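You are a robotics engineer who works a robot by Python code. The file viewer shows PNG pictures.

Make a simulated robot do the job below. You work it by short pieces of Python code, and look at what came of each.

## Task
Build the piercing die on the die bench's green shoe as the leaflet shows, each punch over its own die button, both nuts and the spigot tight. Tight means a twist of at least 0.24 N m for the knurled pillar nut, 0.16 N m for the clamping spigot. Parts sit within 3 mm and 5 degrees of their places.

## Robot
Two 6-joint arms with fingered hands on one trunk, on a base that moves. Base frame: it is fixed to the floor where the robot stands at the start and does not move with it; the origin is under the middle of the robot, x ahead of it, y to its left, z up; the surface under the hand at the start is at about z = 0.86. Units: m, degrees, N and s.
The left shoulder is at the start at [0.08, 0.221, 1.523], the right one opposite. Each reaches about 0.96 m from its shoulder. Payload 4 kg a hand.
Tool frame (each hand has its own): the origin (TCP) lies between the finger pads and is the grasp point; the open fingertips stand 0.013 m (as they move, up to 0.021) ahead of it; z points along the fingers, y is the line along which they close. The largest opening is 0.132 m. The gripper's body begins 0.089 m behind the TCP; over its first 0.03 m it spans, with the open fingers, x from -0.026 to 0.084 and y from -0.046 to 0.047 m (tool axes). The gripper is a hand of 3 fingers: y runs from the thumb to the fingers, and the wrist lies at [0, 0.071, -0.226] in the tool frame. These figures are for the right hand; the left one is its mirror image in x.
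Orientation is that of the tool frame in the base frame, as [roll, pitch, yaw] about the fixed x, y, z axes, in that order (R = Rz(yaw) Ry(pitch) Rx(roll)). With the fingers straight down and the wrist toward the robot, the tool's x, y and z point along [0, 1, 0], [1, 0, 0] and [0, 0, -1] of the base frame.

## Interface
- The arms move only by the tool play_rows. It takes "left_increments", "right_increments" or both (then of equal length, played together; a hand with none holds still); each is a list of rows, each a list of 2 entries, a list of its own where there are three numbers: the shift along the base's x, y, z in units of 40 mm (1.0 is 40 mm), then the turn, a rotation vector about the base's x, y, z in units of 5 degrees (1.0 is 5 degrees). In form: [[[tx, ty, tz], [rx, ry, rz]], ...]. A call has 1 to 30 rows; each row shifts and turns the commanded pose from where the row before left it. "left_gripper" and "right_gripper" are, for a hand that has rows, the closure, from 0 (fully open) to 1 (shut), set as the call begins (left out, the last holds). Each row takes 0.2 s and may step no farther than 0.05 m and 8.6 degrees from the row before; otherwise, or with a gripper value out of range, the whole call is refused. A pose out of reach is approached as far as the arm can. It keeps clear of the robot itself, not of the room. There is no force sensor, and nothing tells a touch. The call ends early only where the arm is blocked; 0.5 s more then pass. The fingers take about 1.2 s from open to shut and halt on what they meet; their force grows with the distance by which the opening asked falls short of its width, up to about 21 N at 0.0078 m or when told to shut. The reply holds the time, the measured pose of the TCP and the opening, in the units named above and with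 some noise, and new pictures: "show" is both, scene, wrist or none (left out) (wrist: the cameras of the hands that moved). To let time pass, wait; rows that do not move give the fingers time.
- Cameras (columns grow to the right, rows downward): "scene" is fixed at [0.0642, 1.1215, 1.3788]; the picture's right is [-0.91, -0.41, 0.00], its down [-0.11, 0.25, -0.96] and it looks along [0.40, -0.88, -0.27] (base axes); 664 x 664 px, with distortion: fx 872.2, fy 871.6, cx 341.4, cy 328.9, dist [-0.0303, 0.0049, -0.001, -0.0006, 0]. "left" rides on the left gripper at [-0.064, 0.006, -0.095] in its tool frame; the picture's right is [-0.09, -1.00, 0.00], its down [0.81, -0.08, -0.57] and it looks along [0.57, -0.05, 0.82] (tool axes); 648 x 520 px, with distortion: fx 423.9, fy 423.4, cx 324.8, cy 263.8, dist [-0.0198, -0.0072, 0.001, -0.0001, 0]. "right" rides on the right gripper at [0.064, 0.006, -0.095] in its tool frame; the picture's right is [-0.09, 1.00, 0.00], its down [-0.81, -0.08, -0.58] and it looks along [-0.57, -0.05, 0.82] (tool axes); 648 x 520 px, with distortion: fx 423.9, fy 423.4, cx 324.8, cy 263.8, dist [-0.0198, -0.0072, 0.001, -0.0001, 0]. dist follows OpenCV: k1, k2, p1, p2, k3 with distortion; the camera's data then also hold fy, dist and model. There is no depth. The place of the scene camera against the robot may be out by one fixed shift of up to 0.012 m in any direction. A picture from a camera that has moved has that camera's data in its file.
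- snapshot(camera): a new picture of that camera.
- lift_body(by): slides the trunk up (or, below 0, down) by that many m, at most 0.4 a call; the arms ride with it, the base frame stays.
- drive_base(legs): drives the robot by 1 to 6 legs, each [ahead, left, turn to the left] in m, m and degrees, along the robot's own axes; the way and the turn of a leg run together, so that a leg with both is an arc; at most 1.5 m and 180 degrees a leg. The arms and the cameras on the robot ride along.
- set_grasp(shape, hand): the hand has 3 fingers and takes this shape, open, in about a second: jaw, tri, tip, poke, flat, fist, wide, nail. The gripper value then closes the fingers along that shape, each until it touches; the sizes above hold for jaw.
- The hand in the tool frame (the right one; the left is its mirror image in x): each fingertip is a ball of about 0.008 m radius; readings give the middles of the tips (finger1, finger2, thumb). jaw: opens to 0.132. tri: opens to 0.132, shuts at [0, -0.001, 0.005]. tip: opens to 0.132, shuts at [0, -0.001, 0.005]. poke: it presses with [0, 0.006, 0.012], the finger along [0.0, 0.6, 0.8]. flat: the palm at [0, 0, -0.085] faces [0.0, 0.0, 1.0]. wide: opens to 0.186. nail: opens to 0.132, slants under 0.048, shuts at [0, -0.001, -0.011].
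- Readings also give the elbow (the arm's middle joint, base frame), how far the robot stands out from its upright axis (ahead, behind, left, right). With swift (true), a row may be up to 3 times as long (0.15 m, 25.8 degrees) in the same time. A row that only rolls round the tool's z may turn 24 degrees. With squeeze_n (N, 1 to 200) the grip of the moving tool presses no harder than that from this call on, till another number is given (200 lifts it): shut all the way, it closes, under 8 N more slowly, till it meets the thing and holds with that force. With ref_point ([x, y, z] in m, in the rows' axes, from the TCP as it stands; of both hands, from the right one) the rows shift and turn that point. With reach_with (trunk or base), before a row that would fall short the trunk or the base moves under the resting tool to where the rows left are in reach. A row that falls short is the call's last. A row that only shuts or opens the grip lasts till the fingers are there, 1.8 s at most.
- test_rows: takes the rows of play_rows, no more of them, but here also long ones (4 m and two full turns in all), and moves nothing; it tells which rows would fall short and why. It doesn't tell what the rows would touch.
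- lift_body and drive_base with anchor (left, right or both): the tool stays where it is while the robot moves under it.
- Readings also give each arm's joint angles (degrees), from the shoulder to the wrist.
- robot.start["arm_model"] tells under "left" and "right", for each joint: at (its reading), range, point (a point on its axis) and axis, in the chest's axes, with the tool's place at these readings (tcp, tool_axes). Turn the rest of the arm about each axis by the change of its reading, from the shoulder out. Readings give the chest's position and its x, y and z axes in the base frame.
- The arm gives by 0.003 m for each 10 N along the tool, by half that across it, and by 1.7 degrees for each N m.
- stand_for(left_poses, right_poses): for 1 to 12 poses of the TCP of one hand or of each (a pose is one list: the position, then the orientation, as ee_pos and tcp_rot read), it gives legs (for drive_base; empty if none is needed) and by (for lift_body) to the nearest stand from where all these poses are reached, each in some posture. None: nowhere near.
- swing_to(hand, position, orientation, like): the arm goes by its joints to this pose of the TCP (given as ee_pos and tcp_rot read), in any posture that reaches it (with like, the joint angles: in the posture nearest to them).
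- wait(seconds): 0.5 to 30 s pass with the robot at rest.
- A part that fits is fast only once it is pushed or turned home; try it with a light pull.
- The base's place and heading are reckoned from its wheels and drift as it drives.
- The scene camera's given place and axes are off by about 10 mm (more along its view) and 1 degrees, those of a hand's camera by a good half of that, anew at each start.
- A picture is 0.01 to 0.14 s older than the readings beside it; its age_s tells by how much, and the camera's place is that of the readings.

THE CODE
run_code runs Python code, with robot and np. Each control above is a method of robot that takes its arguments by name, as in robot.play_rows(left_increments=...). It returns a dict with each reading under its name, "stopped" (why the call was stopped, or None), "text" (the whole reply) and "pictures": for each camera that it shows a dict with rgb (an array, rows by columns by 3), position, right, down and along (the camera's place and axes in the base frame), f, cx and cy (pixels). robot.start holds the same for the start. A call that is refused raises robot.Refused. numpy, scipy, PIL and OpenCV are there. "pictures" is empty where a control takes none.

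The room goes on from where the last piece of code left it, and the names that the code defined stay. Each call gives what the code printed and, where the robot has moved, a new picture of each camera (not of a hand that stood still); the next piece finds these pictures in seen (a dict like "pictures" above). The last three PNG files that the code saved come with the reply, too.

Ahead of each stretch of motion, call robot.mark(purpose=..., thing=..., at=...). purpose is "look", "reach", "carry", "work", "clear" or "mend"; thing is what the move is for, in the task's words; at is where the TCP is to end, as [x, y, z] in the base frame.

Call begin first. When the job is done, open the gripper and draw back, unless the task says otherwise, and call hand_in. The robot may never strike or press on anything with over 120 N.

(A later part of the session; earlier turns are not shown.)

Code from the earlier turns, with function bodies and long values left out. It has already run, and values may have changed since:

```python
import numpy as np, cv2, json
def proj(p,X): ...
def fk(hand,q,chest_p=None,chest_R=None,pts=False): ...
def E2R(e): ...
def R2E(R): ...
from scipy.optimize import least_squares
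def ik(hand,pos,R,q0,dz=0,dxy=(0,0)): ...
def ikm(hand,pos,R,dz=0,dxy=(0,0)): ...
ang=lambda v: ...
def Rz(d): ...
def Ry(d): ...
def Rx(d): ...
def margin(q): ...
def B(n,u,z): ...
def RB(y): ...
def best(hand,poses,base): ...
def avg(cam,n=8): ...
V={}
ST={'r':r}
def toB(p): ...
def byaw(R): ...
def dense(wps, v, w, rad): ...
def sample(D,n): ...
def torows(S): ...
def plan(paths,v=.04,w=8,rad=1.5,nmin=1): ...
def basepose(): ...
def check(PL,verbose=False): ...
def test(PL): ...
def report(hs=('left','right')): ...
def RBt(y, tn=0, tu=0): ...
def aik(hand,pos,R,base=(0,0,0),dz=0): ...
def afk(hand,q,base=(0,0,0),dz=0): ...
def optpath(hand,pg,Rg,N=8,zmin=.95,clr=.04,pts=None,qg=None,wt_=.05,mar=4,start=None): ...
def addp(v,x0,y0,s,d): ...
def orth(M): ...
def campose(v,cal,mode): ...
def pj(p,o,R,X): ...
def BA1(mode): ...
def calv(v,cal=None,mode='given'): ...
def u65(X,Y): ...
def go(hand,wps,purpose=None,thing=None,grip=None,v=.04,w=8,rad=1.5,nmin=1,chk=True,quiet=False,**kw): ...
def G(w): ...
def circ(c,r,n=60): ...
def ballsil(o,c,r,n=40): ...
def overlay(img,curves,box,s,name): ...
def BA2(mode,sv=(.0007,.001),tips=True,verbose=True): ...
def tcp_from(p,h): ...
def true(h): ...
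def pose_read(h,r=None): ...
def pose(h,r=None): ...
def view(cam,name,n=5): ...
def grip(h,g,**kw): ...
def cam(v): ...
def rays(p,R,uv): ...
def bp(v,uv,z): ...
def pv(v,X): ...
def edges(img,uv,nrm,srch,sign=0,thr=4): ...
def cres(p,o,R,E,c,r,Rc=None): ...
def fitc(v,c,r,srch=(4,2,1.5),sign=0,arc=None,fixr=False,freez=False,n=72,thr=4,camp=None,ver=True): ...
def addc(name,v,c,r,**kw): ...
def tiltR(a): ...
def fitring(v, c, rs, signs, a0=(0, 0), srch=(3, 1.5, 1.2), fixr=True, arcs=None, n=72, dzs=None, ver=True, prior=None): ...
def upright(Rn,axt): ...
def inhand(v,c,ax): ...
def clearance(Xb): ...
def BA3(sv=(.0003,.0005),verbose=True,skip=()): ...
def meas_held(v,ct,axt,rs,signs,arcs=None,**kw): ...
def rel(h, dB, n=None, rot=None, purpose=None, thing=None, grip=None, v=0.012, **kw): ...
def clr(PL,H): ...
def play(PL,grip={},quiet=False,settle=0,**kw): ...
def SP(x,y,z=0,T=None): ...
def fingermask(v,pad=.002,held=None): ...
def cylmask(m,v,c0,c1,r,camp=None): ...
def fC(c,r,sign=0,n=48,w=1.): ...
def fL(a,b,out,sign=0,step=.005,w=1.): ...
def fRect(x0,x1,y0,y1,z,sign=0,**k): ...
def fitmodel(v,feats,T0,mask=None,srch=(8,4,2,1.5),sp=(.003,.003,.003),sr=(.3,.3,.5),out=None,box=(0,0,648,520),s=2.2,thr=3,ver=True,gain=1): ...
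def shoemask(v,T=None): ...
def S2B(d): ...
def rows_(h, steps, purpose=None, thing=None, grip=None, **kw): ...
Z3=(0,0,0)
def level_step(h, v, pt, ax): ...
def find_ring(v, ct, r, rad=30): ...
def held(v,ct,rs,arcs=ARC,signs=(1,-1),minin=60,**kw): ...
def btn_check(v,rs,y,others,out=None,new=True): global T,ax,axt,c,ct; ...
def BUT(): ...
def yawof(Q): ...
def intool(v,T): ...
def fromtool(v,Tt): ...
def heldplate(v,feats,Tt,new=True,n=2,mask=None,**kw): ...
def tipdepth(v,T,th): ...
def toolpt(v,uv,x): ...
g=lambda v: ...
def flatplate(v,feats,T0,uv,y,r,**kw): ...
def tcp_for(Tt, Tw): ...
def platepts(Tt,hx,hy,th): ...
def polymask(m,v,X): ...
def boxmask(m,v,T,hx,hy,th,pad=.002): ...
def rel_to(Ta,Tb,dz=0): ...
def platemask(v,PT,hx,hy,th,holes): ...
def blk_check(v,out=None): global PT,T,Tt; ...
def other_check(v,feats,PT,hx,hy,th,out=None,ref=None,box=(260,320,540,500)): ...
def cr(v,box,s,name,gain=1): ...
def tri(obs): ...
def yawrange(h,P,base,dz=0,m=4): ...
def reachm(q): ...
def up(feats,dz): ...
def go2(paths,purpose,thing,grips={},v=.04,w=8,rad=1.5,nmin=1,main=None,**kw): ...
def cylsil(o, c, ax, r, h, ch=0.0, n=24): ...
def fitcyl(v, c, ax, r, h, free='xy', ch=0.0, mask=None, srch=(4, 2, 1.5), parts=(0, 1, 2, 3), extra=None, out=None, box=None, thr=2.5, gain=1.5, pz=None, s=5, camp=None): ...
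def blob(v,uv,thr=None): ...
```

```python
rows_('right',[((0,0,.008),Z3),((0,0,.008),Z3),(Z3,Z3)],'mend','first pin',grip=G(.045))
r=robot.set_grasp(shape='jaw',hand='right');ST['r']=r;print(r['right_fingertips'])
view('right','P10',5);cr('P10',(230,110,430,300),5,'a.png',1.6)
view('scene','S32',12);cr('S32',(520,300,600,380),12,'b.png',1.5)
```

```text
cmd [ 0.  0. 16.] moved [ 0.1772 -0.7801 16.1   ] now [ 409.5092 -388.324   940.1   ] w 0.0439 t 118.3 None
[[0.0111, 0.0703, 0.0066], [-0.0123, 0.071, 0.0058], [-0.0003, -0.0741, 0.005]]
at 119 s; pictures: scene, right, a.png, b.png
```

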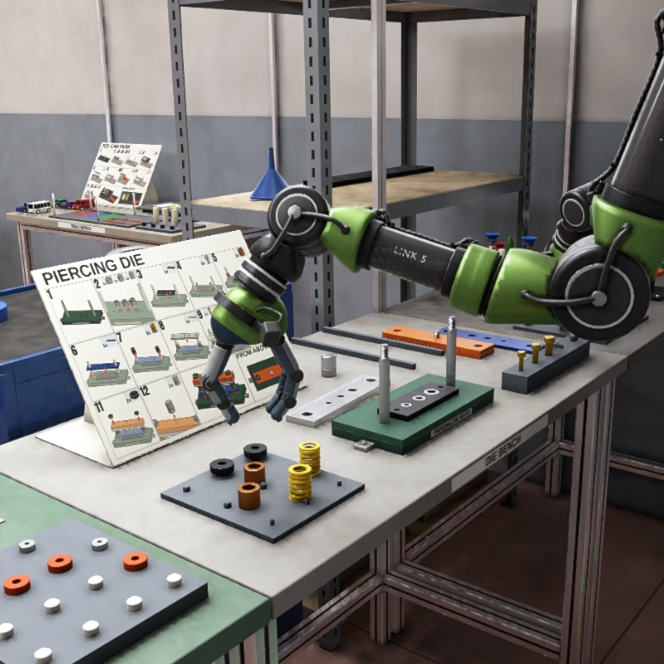

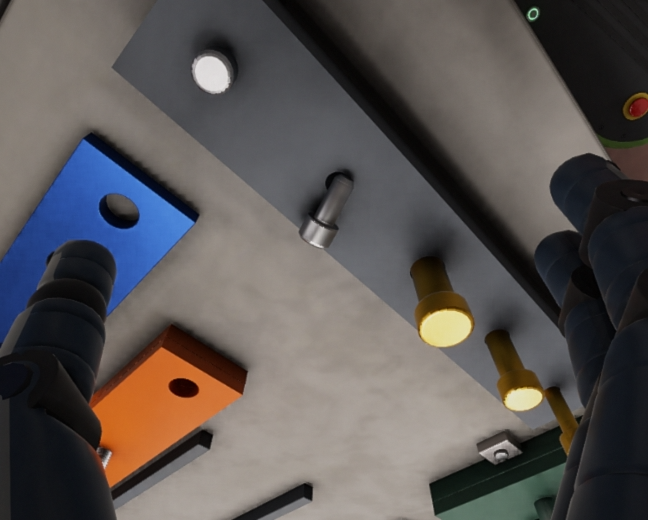

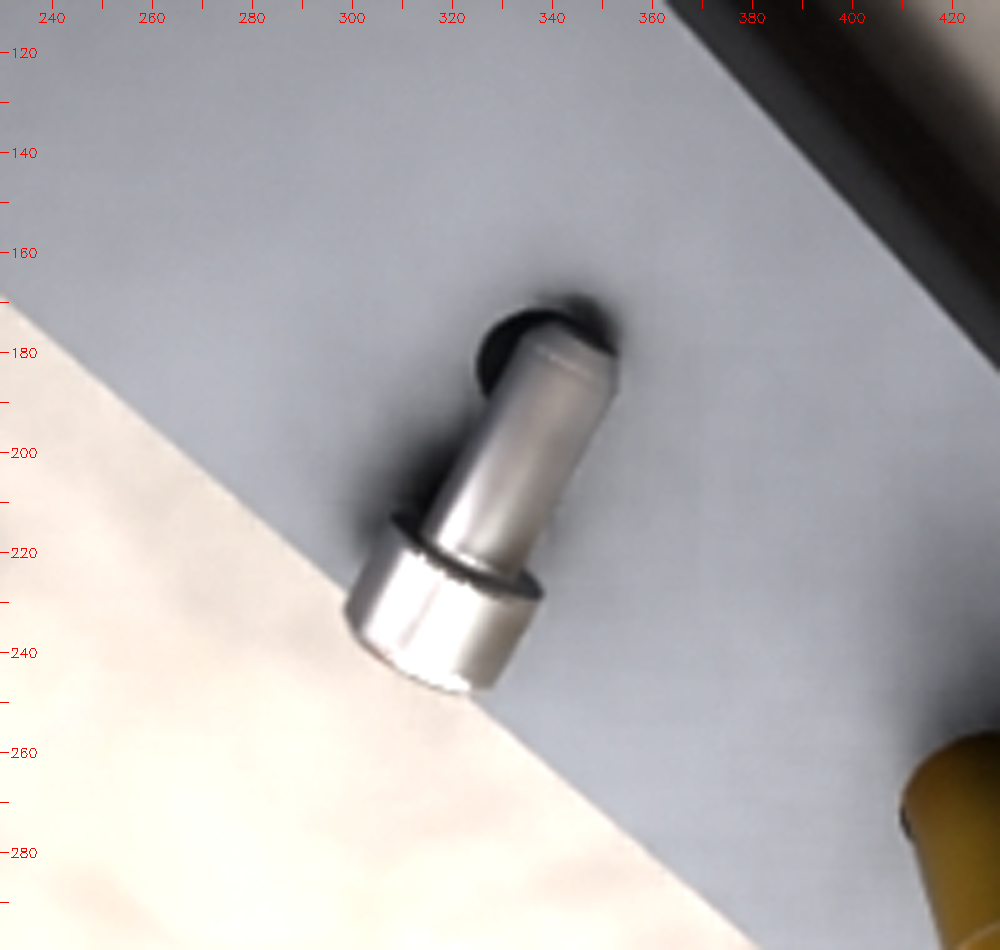

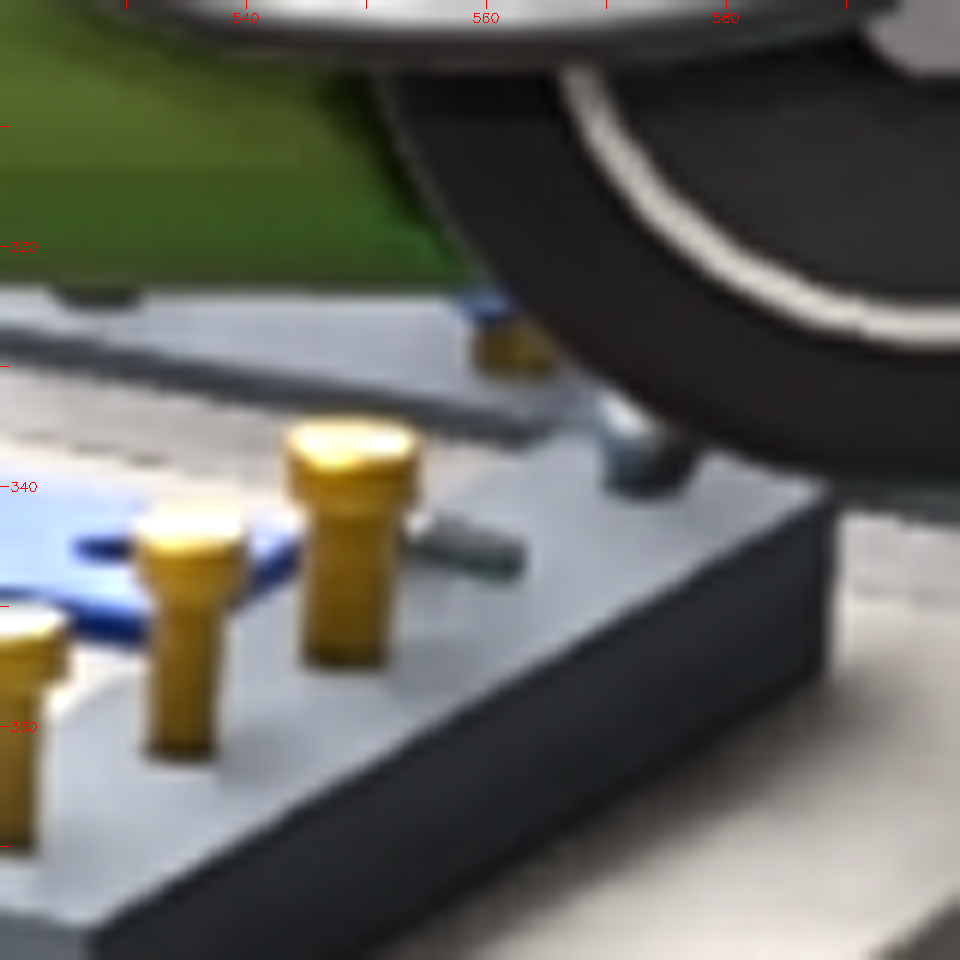

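```python
tip=bp('P10',(344.5,177),.8935);hu=bp('P10',(323,220),.8965);ht=bp('P10',(313.5,238),.8975)
print(toB(tip),toB(hu),toB(ht),np.linalg.norm(hu-tip),np.linalg.norm(ht-hu))
ax=(ht-tip)/np.linalg.norm(ht-tip)
c,a=fitcyl('P10',ht,ax,.0065,.009,'xyht',ch=.0007,parts=(0,1,3),extra=[(.004,.012,.016,(1,3))],out='a.png',srch=(2,1.5),s=6,box=(270,150,400,270))
print('hole',toB(bp('P10',(338.5,183),.89)),'edge',toB(bp('P10',(230,168.5),.89)),toB(bp('P10',(380,299.5),.89)),toB(bp('P10',(112,67),.89)))
print('pin2',toB(bp('P10',blob('P10',(211,73))[0],.899)),'punch',toB(bp('P10',(445.5,328),.9255)))
```

```text
[ 0.4033 -0.3855  0.8935] [ 0.4202 -0.38    0.8965] [ 0.428  -0.3776  0.8975] 0.01801773180913057 0.008239039791747449
P10 top B [ 427.2 -377.8  897.5] dia 13.00 h -214.19 lean B [53.9 14.9] tool [-18.2  -6.6  43.3] lean tool [-46.1 -31.7] inl 35 58 rms 0.21
hole [ 0.4075 -0.3842  0.89  ] edge [ 0.4307 -0.4168  0.89  ] [ 0.4347 -0.3313  0.89  ] [ 0.4288 -0.4651  0.89  ]
pin2 [ 0.4059 -0.4401  0.899 ] punch [ 0.4099 -0.3293  0.9255]
at 119 s; pictures: a.png
```

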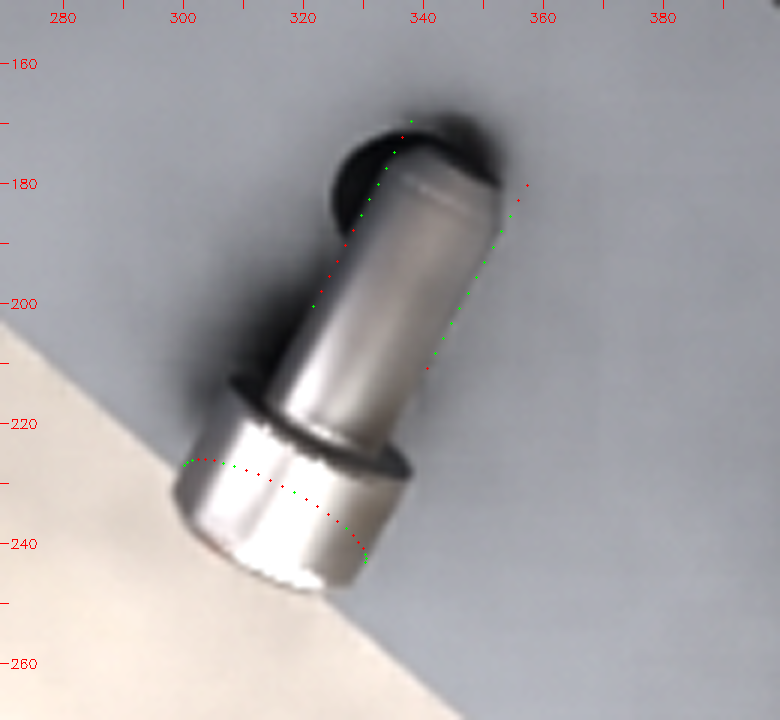

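```python
def bpt(v,uv,axis,val):
    # back-project to a tool-frame plane
    tp,tR=V[v]['tt'];o,R=cam(v);d=rays(V[v],R,uv).squeeze();o=tR.T@(o-tp);d=tR.T@d;return (o+d*(val-o[axis])/d[axis])*1000
print(V['P1']['tips']*1000)
for x in(.003,.005,.007): print('thumb nail',x,bpt('P1',(249,256.5),0,x),bpt('P1',(243,253.8),0,x),bpt('P1',(227,260),0,x))
for x in(.003,.005,.007): print('f2 nail',x,bpt('P1',(383,287),0,-.012+x),bpt('P1',(389,279),0,-.012+x),bpt('P1',(398,277.3),0,-.012+x),bpt('P1',(410,279),0,-.012+x))
for x in(.003,.005,.007): print('f1 nail',x,bpt('P1',(381,209),0,.012+x),bpt('P1',(385,204.5),0,.012+x))
print('distal joint f1',bpt('P1',(511,212),0,.012+.0105),'thumb',bpt('P1',(168,335),0,0))
cr('P1',(130,230,300,400),6,'a.png',2.2);cr('P1',(355,185,560,370),5,'b.png',2.2);cr('P4',(200,200,440,380),5,'c.png',2.2)
```

```text
[[ 12.1  20.  -10.2]
 [-12.1  19.5 -10.1]
 [  0.  -21.2 -12.2]]
thumb nail 0.003 [  3.     -20.8805   0.7475] [  3.    -22.838   2.402] [  3.     -26.9012  -0.004 ]
thumb nail 0.005 [  5.     -19.9597  -2.3509] [  5.     -21.8541  -0.7498] [  5.     -25.7862  -3.0781]
thumb nail 0.007 [  7.     -19.039   -5.4493] [  7.     -20.8702  -3.9016] [  7.     -24.6713  -6.1523]
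f2 nail 0.003 [-9.     14.9417 -2.4184] [-9.     16.9995  0.984 ] [-9.     19.6025  1.4202] [-9.     22.7989  0.1652]
f2 nail 0.005 [-7.     14.745  -4.9288] [-7.     16.7471 -1.6184] [-7.     19.2798 -1.1939] [-7.     22.3898 -2.415 ]
f2 nail 0.007 [-5.     14.5482 -7.4392] [-5.     16.4948 -4.2207] [-5.     18.9571 -3.8081] [-5.     21.9807 -4.9952]
f1 nail 0.003 [15.     15.3407 -1.6975] [15.     16.5646  0.4778]
f1 nail 0.005 [17.     15.0335 -5.4417] [17.     16.2084 -3.3534]
f1 nail 0.007 [19.     14.7264 -9.1859] [19.     15.8523 -7.1846]
distal joint f1 [ 22.5     38.8216 -21.9745] thumb [  0.     -36.6744 -24.8374]
at 119 s; pictures: a.png, b.png, c.png
```

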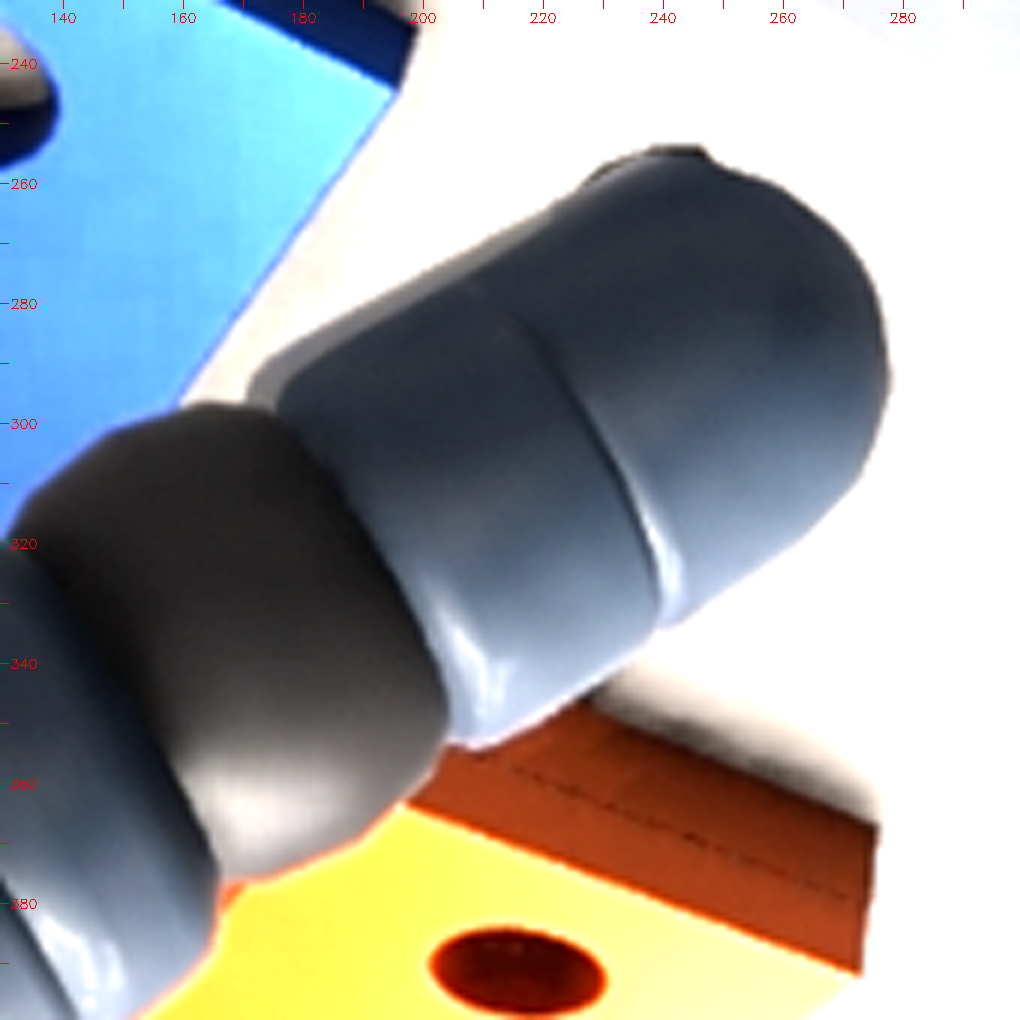

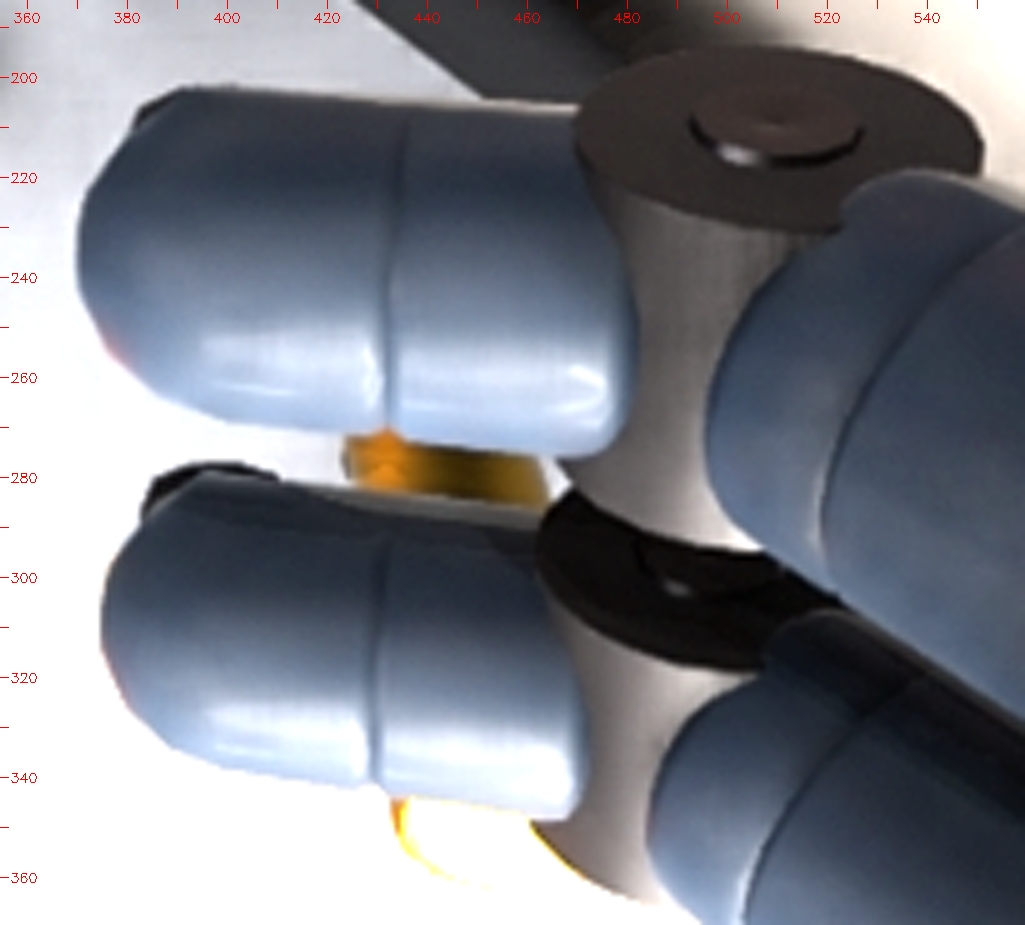

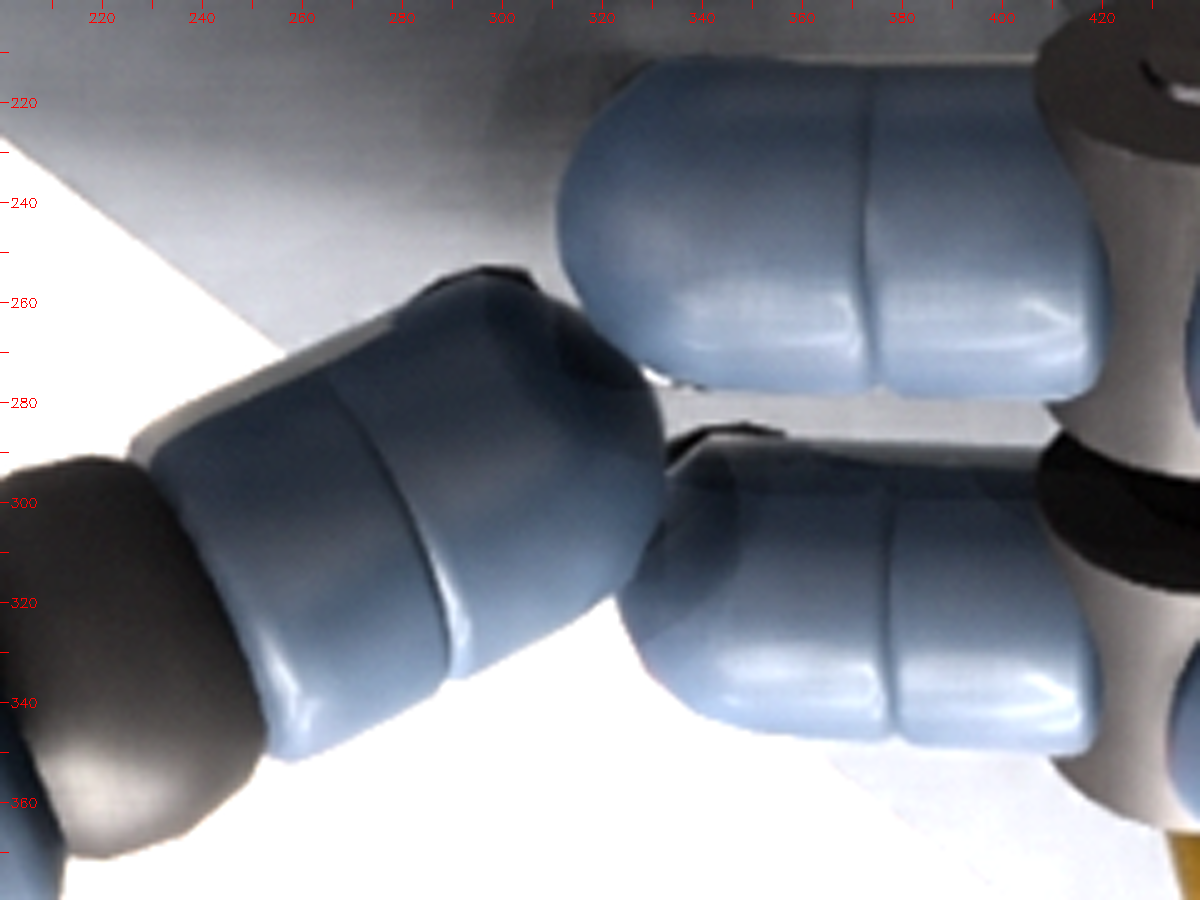

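```python
Rp=RBt(220);c2=B(.4066,-.440,.899)
tgt=c2-Rp@np.array([.006,.0008,0]);tgt[2]=.9095
go('right',[(tgt+[0,0,.022],Rp),(tgt,Rp)],'reach','second pin',grip=G(.02),v=.013,w=4,rad=.8,settle=1)
print(ST['r']['right_fingertips'])
view('right','Q1',4)
def pinat(v,z=.899):
    uv=pv(v,c2[None])[0];u1,n1=blob(v,uv);tp,tR=V[v]['tt'];X=bp(v,u1,z);print(v,u1,n1,toB(X)*1000,'tool',tR.T@(X-tp)*1000);return X
X=pinat('Q1');cr('Q1',(220,140,440,340),5,'a.png',1.8)
```

```text
right B [ 0.4105 -0.4353  0.9079] byaw 220.20 z [-0.0042 -0.0045 -1.    ] w 0.0244 [39.0, -16.8, 0.0, 110.2, -17.4, -56.8, -152.8]
t 121.5 stopped None base [-0.0117, -0.0538, -0.8] chest z 1.5229
  err mm [-1.1783  1.4826 -1.5869] deg [-0.1983  0.2937  0.1952]
[[0.0121, 0.0196, 0.0057], [-0.0119, 0.0185, 0.0055], [0.0011, -0.0198, 0.0024]]
Q1 [326.4096 220.6353] 957 [ 404.3577 -439.3469  899.    ] tool [7.2905 0.88   8.9574]
at 122 s; pictures: scene, right, a.png
```

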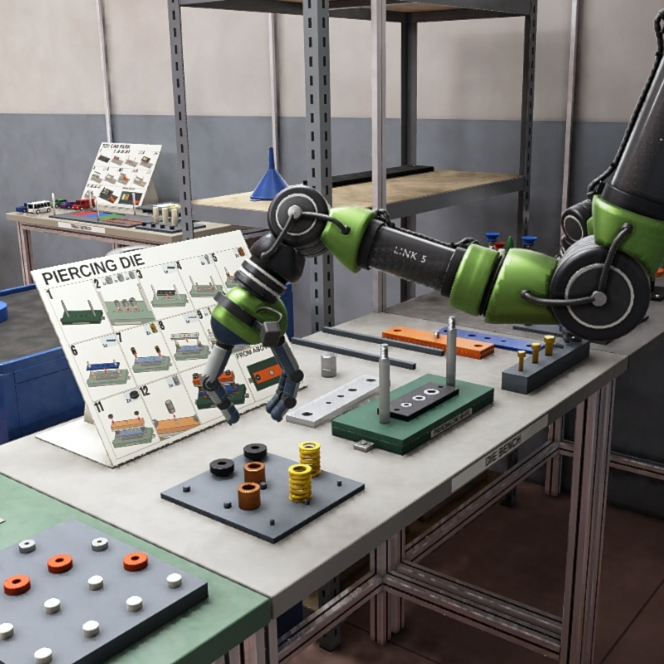

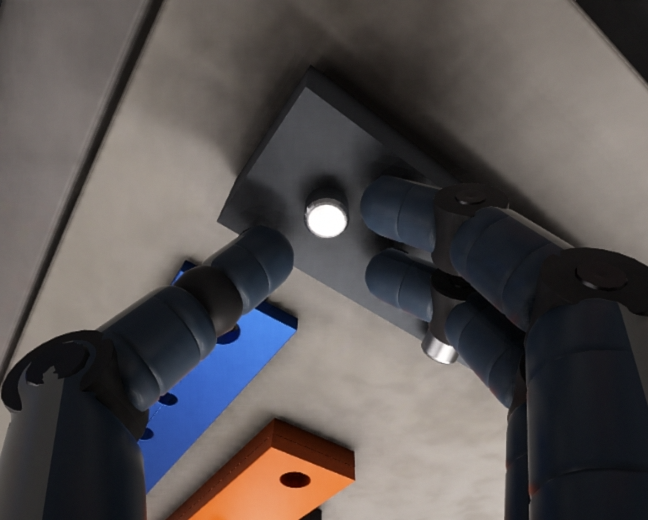

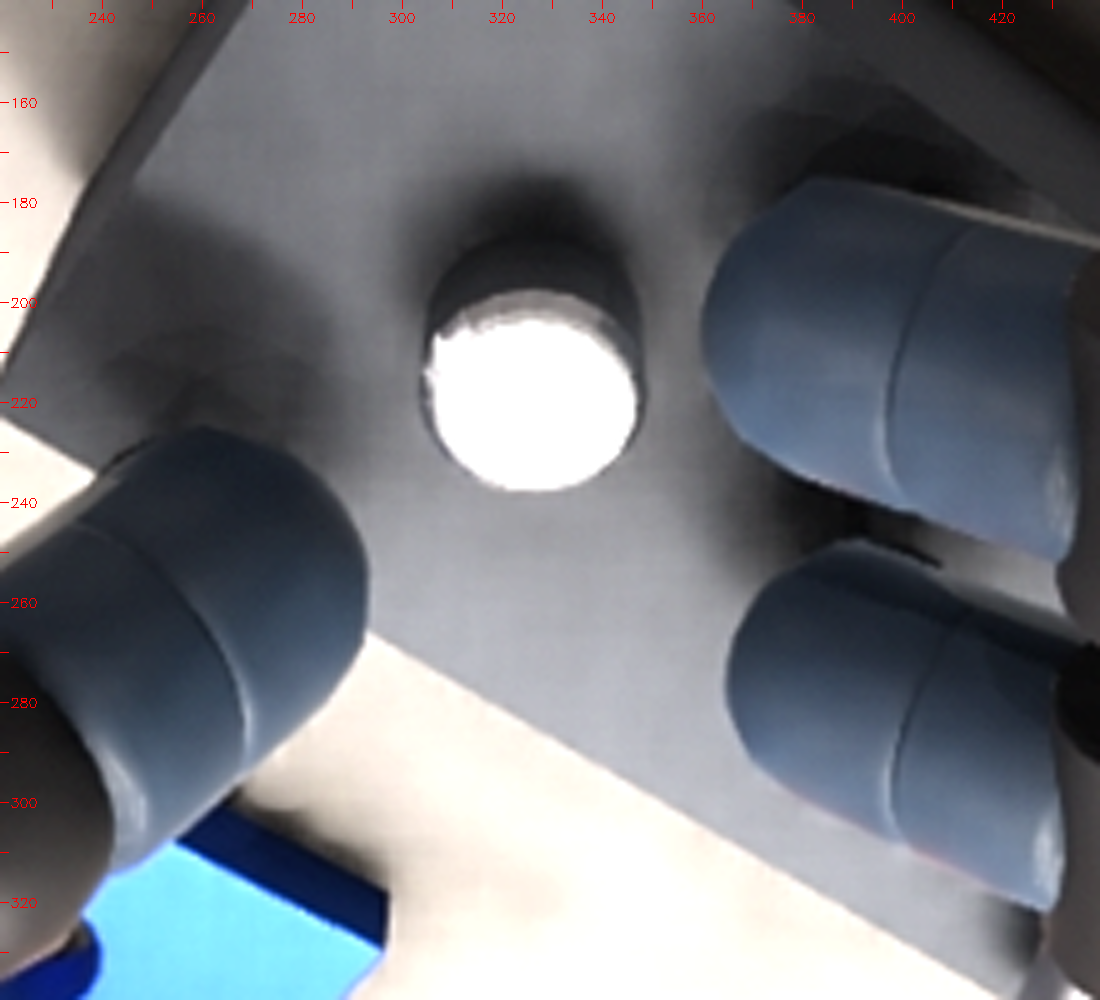

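```python
def fitballs(v,which=(0,1,2),rs=(.008,.008,.009),out=None,freer=False):
    p=V[v];tp,tR=p['tt'];o,R=cam(v);res=[];ov=[]
    sx=1 if p['hand']=='right' else -1
    for i in which:
        t=p['tips'][i].copy();t[0]=[.012*sx,-.012*sx,0][i];x=np.array([t[1],t[2],rs[i]])
        def sil(x): return pj(p,o,R,ballsil(o,tp+tR@np.array([t[0],x[0],x[1]]),x[2] if freer else rs[i],72))
        for sr in(7,3,1.5):
            uv=sil(x);nr=uv-uv.mean(0);nr/=np.linalg.norm(nr,axis=1,keepdims=True)
            dirn=pj(p,o,R,(tp+tR@(t+[0,-np.sign(t[1])*.003,.0005]))[None])[0]-pj(p,o,R,(tp+tR@t)[None])[0];dirn/=np.linalg.norm(dirn)
            E,ok=edges(p['rgb'],uv,nr,sr,0,2);ok&=nr@dirn>.3
            x=least_squares(lambda x:np.r_[((sil(x)-E)*nr).sum(1)[ok],(x[2]-rs[i])*100],x,loss='cauchy',f_scale=.5,x_scale=.001).x
        res.append(np.array([t[0],x[0],x[1]]));ov.append((sil(x),(0,255,0)));print('ball',i,np.round(res[-1]*1000,1),'r %.1f'%(x[2]*1000))
    if out: overlay(np.clip(p['rgb']*1.8,0,255).astype(np.uint8),ov,(200,140,460,360),4,out)
    return res
fitballs('Q1',out='a.png');fitballs('Q1',freer=True);fitballs('P1');fitballs('P6');fitballs('P3')
```

```text
ball 0 [12.  18.3  5.1] r 8.0
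ball 1 [-12.   18.4   6.5] r 8.0
ball 2 [  0.  -18.4   3.9] r 9.0
ball 0 [12.  18.3  5.1] r 8.0
ball 1 [-12.   18.1   6.5] r 7.8
ball 2 [  0.  -18.5   3.9] r 9.1
ball 0 [12.  19.8 -9.6] r 8.0
ball 1 [-12.   19.9  -8.7] r 8.0
ball 2 [  0.  -21.4 -10.7] r 9.0
ball 0 [ 12.    7.2 -10.9] r 8.0
ball 1 [-12.    8.2  -9.5] r 8.0
ball 2 [  0.  -10.1 -12.4] r 9.0
ball 0 [ 12.    9.1 -10. ] r 8.0
ball 1 [-12.    8.1  -9.1] r 8.0
ball 2 [  0.  -10.  -11.5] r 9.0
at 122 s; pictures: a.png
```

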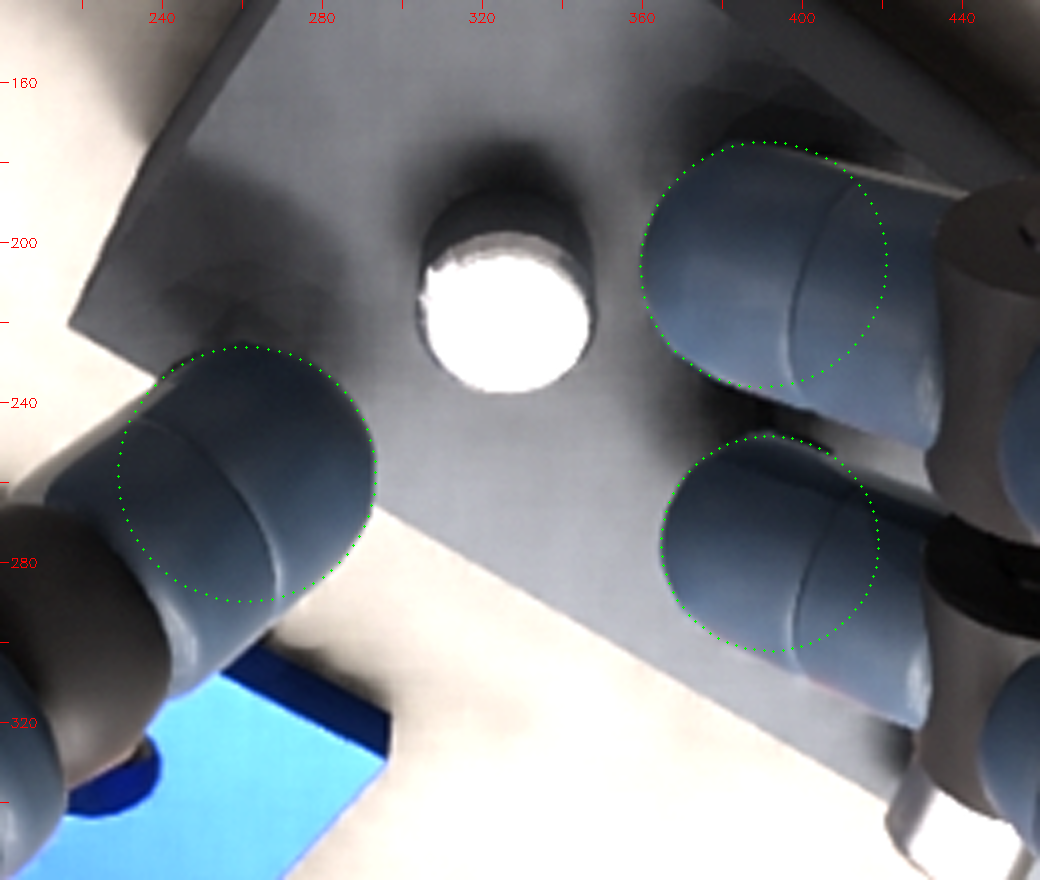

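```python
ex=toB(V['Q1']['tt'][1][:,0])*.0006
rows_('right',[(ex+[0,0,-.0025],Z3),((0,0,-.0027),Z3),(Z3,Z3)],'reach','second pin')
view('right','Q2',4);X=pinat('Q2');fitballs('Q2',out='a.png')
```

```text
cmd [-0.4583 -0.3872 -5.1963] moved [-0.2482 -0.2615 -2.1   ] now [ 410.8663 -436.7261  906.2   ] w 0.0202 t 122.5 None
Q2 [325.6934 226.5611] 998 [ 405.0811 -438.8888  899.    ] tool [6.087  0.5504 7.7757]
ball 0 [12.  17.3  5.8] r 8.0
ball 1 [-12.   17.4   7.1] r 8.0
ball 2 [  0.  -19.1   5.4] r 9.0
at 123 s; pictures: scene, right, a.png
```

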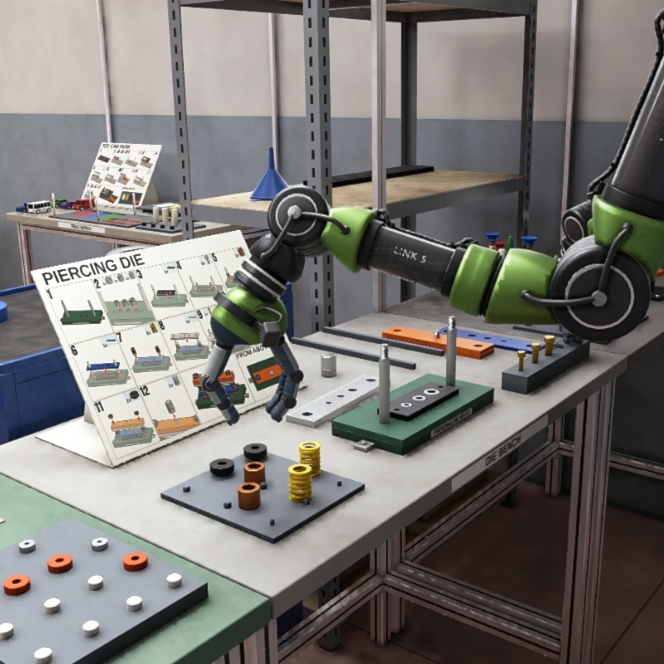

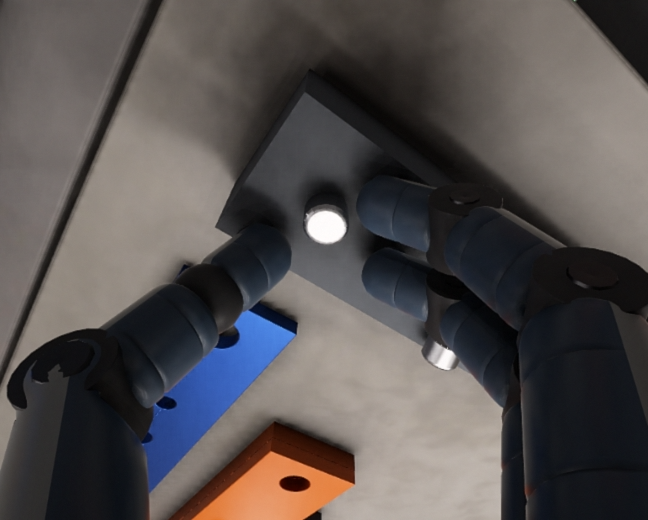

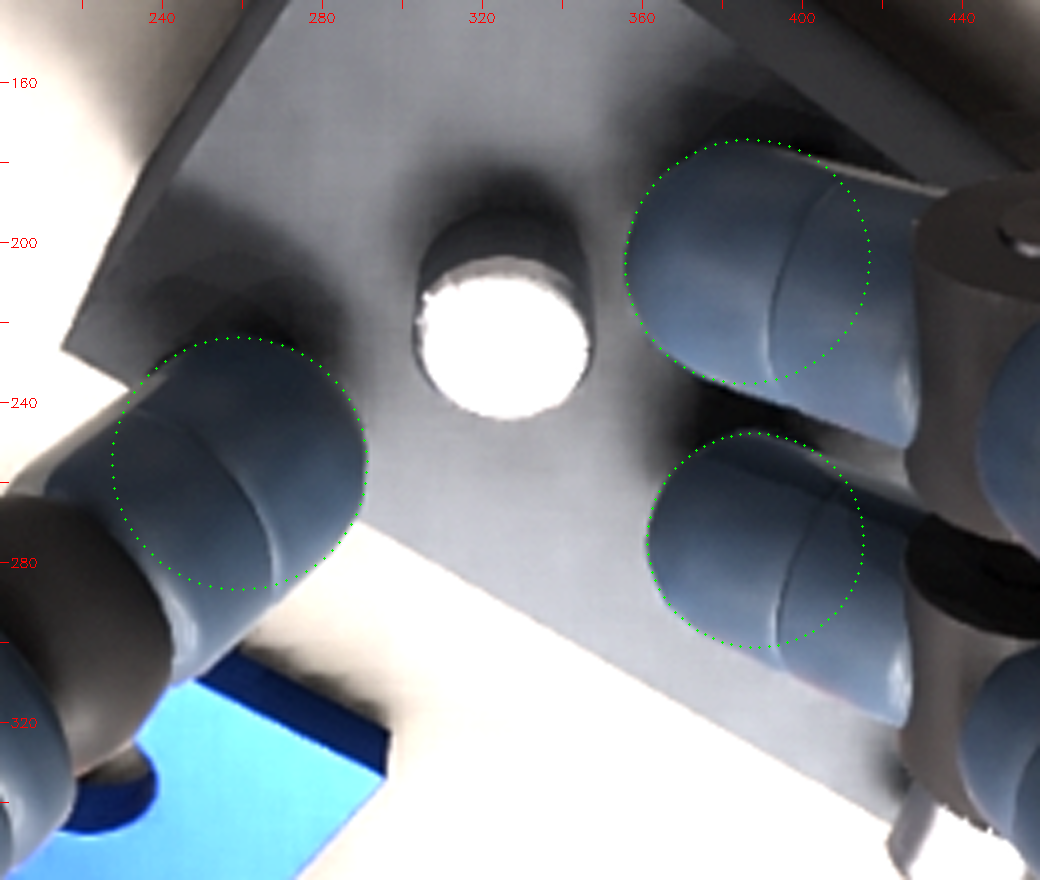

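```python
rows_('right',[((0,0,.001),Z3)],'reach','second pin',grip=None) if False else None
grip('right',1,squeeze_n=8)
view('right','Q3',3);fitballs('Q3',out='a.png');X=pinat('Q3',.898)
```

```text
w 0.0062 [[0.0118, 0.0127, 0.0054], [-0.0122, 0.0088, 0.0046], [0.0008, -0.0134, 0.0048]] None 123.4
ball 0 [12.  11.7  6.1] r 8.0
ball 1 [-12.    9.9   4.4] r 8.0
ball 2 [  0.  -13.    5.6] r 9.0
Q3 [323.0142 228.5279] 913 [ 406.3046 -439.2645  898.    ] tool [ 4.8885 -0.3533  8.8993]
at 123 s; pictures: scene, right, a.png
```

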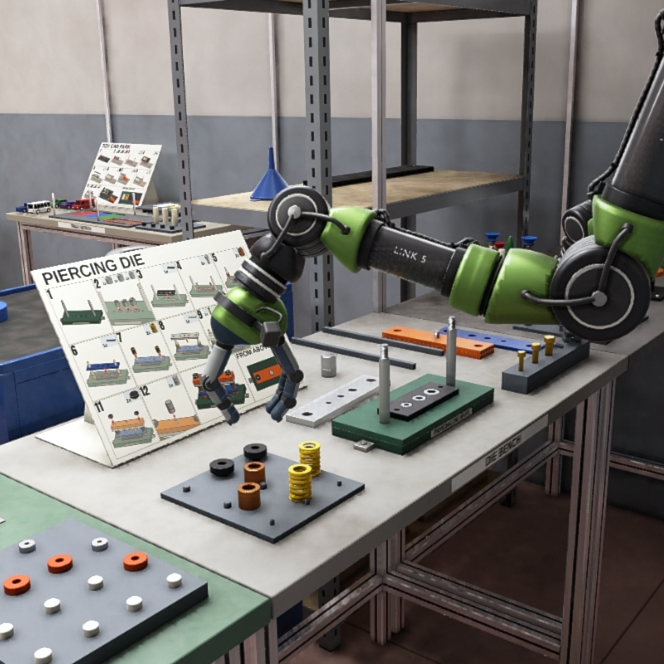

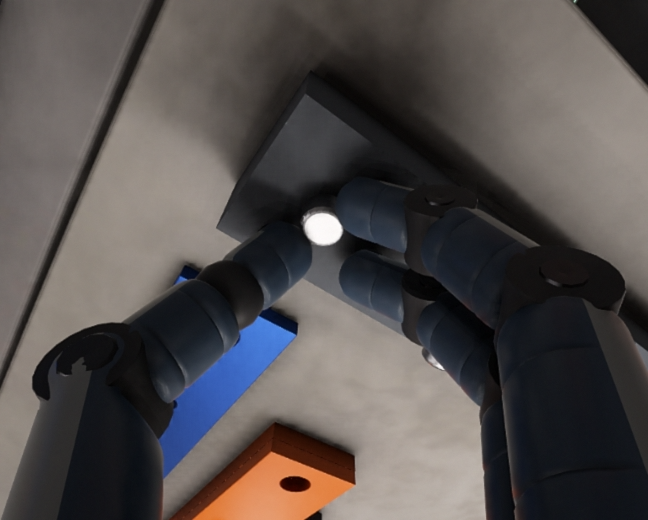

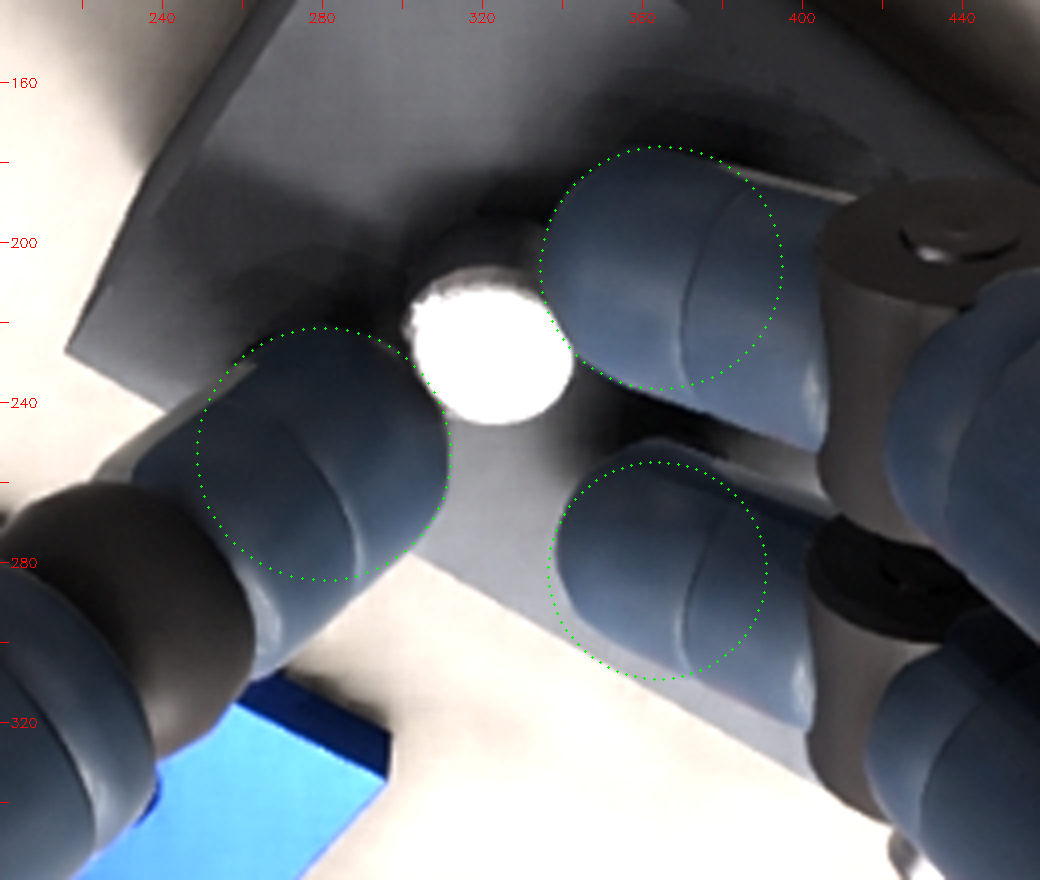

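```python
rows_('right',[((0,0,.003),Z3),((0,0,.003),Z3),((0,0,.005),Z3),(Z3,Z3)],'carry','second pin')
view('right','Q4',3);fitballs('Q4',which=(0,2));print(blob('Q3',(323,228)),blob('Q4',(323,226)));cr('Q4',(240,140,420,300),6,'a.png',2)
```

```text
cmd [ 0.  0. 11.] moved [1.9946 0.2481 8.9   ] now [ 412.5373 -436.8592  915.3   ] w 0.0001 t 125.9 None
ball 0 [12.   3.2  5.6] r 8.0
ball 2 [ 0.  -4.5  4.6] r 9.0
(array([323.0142, 228.5279]), np.int64(913)) (array([305.3068, 177.1802]), np.int64(122684))
at 128 s; pictures: scene, right, a.png
```

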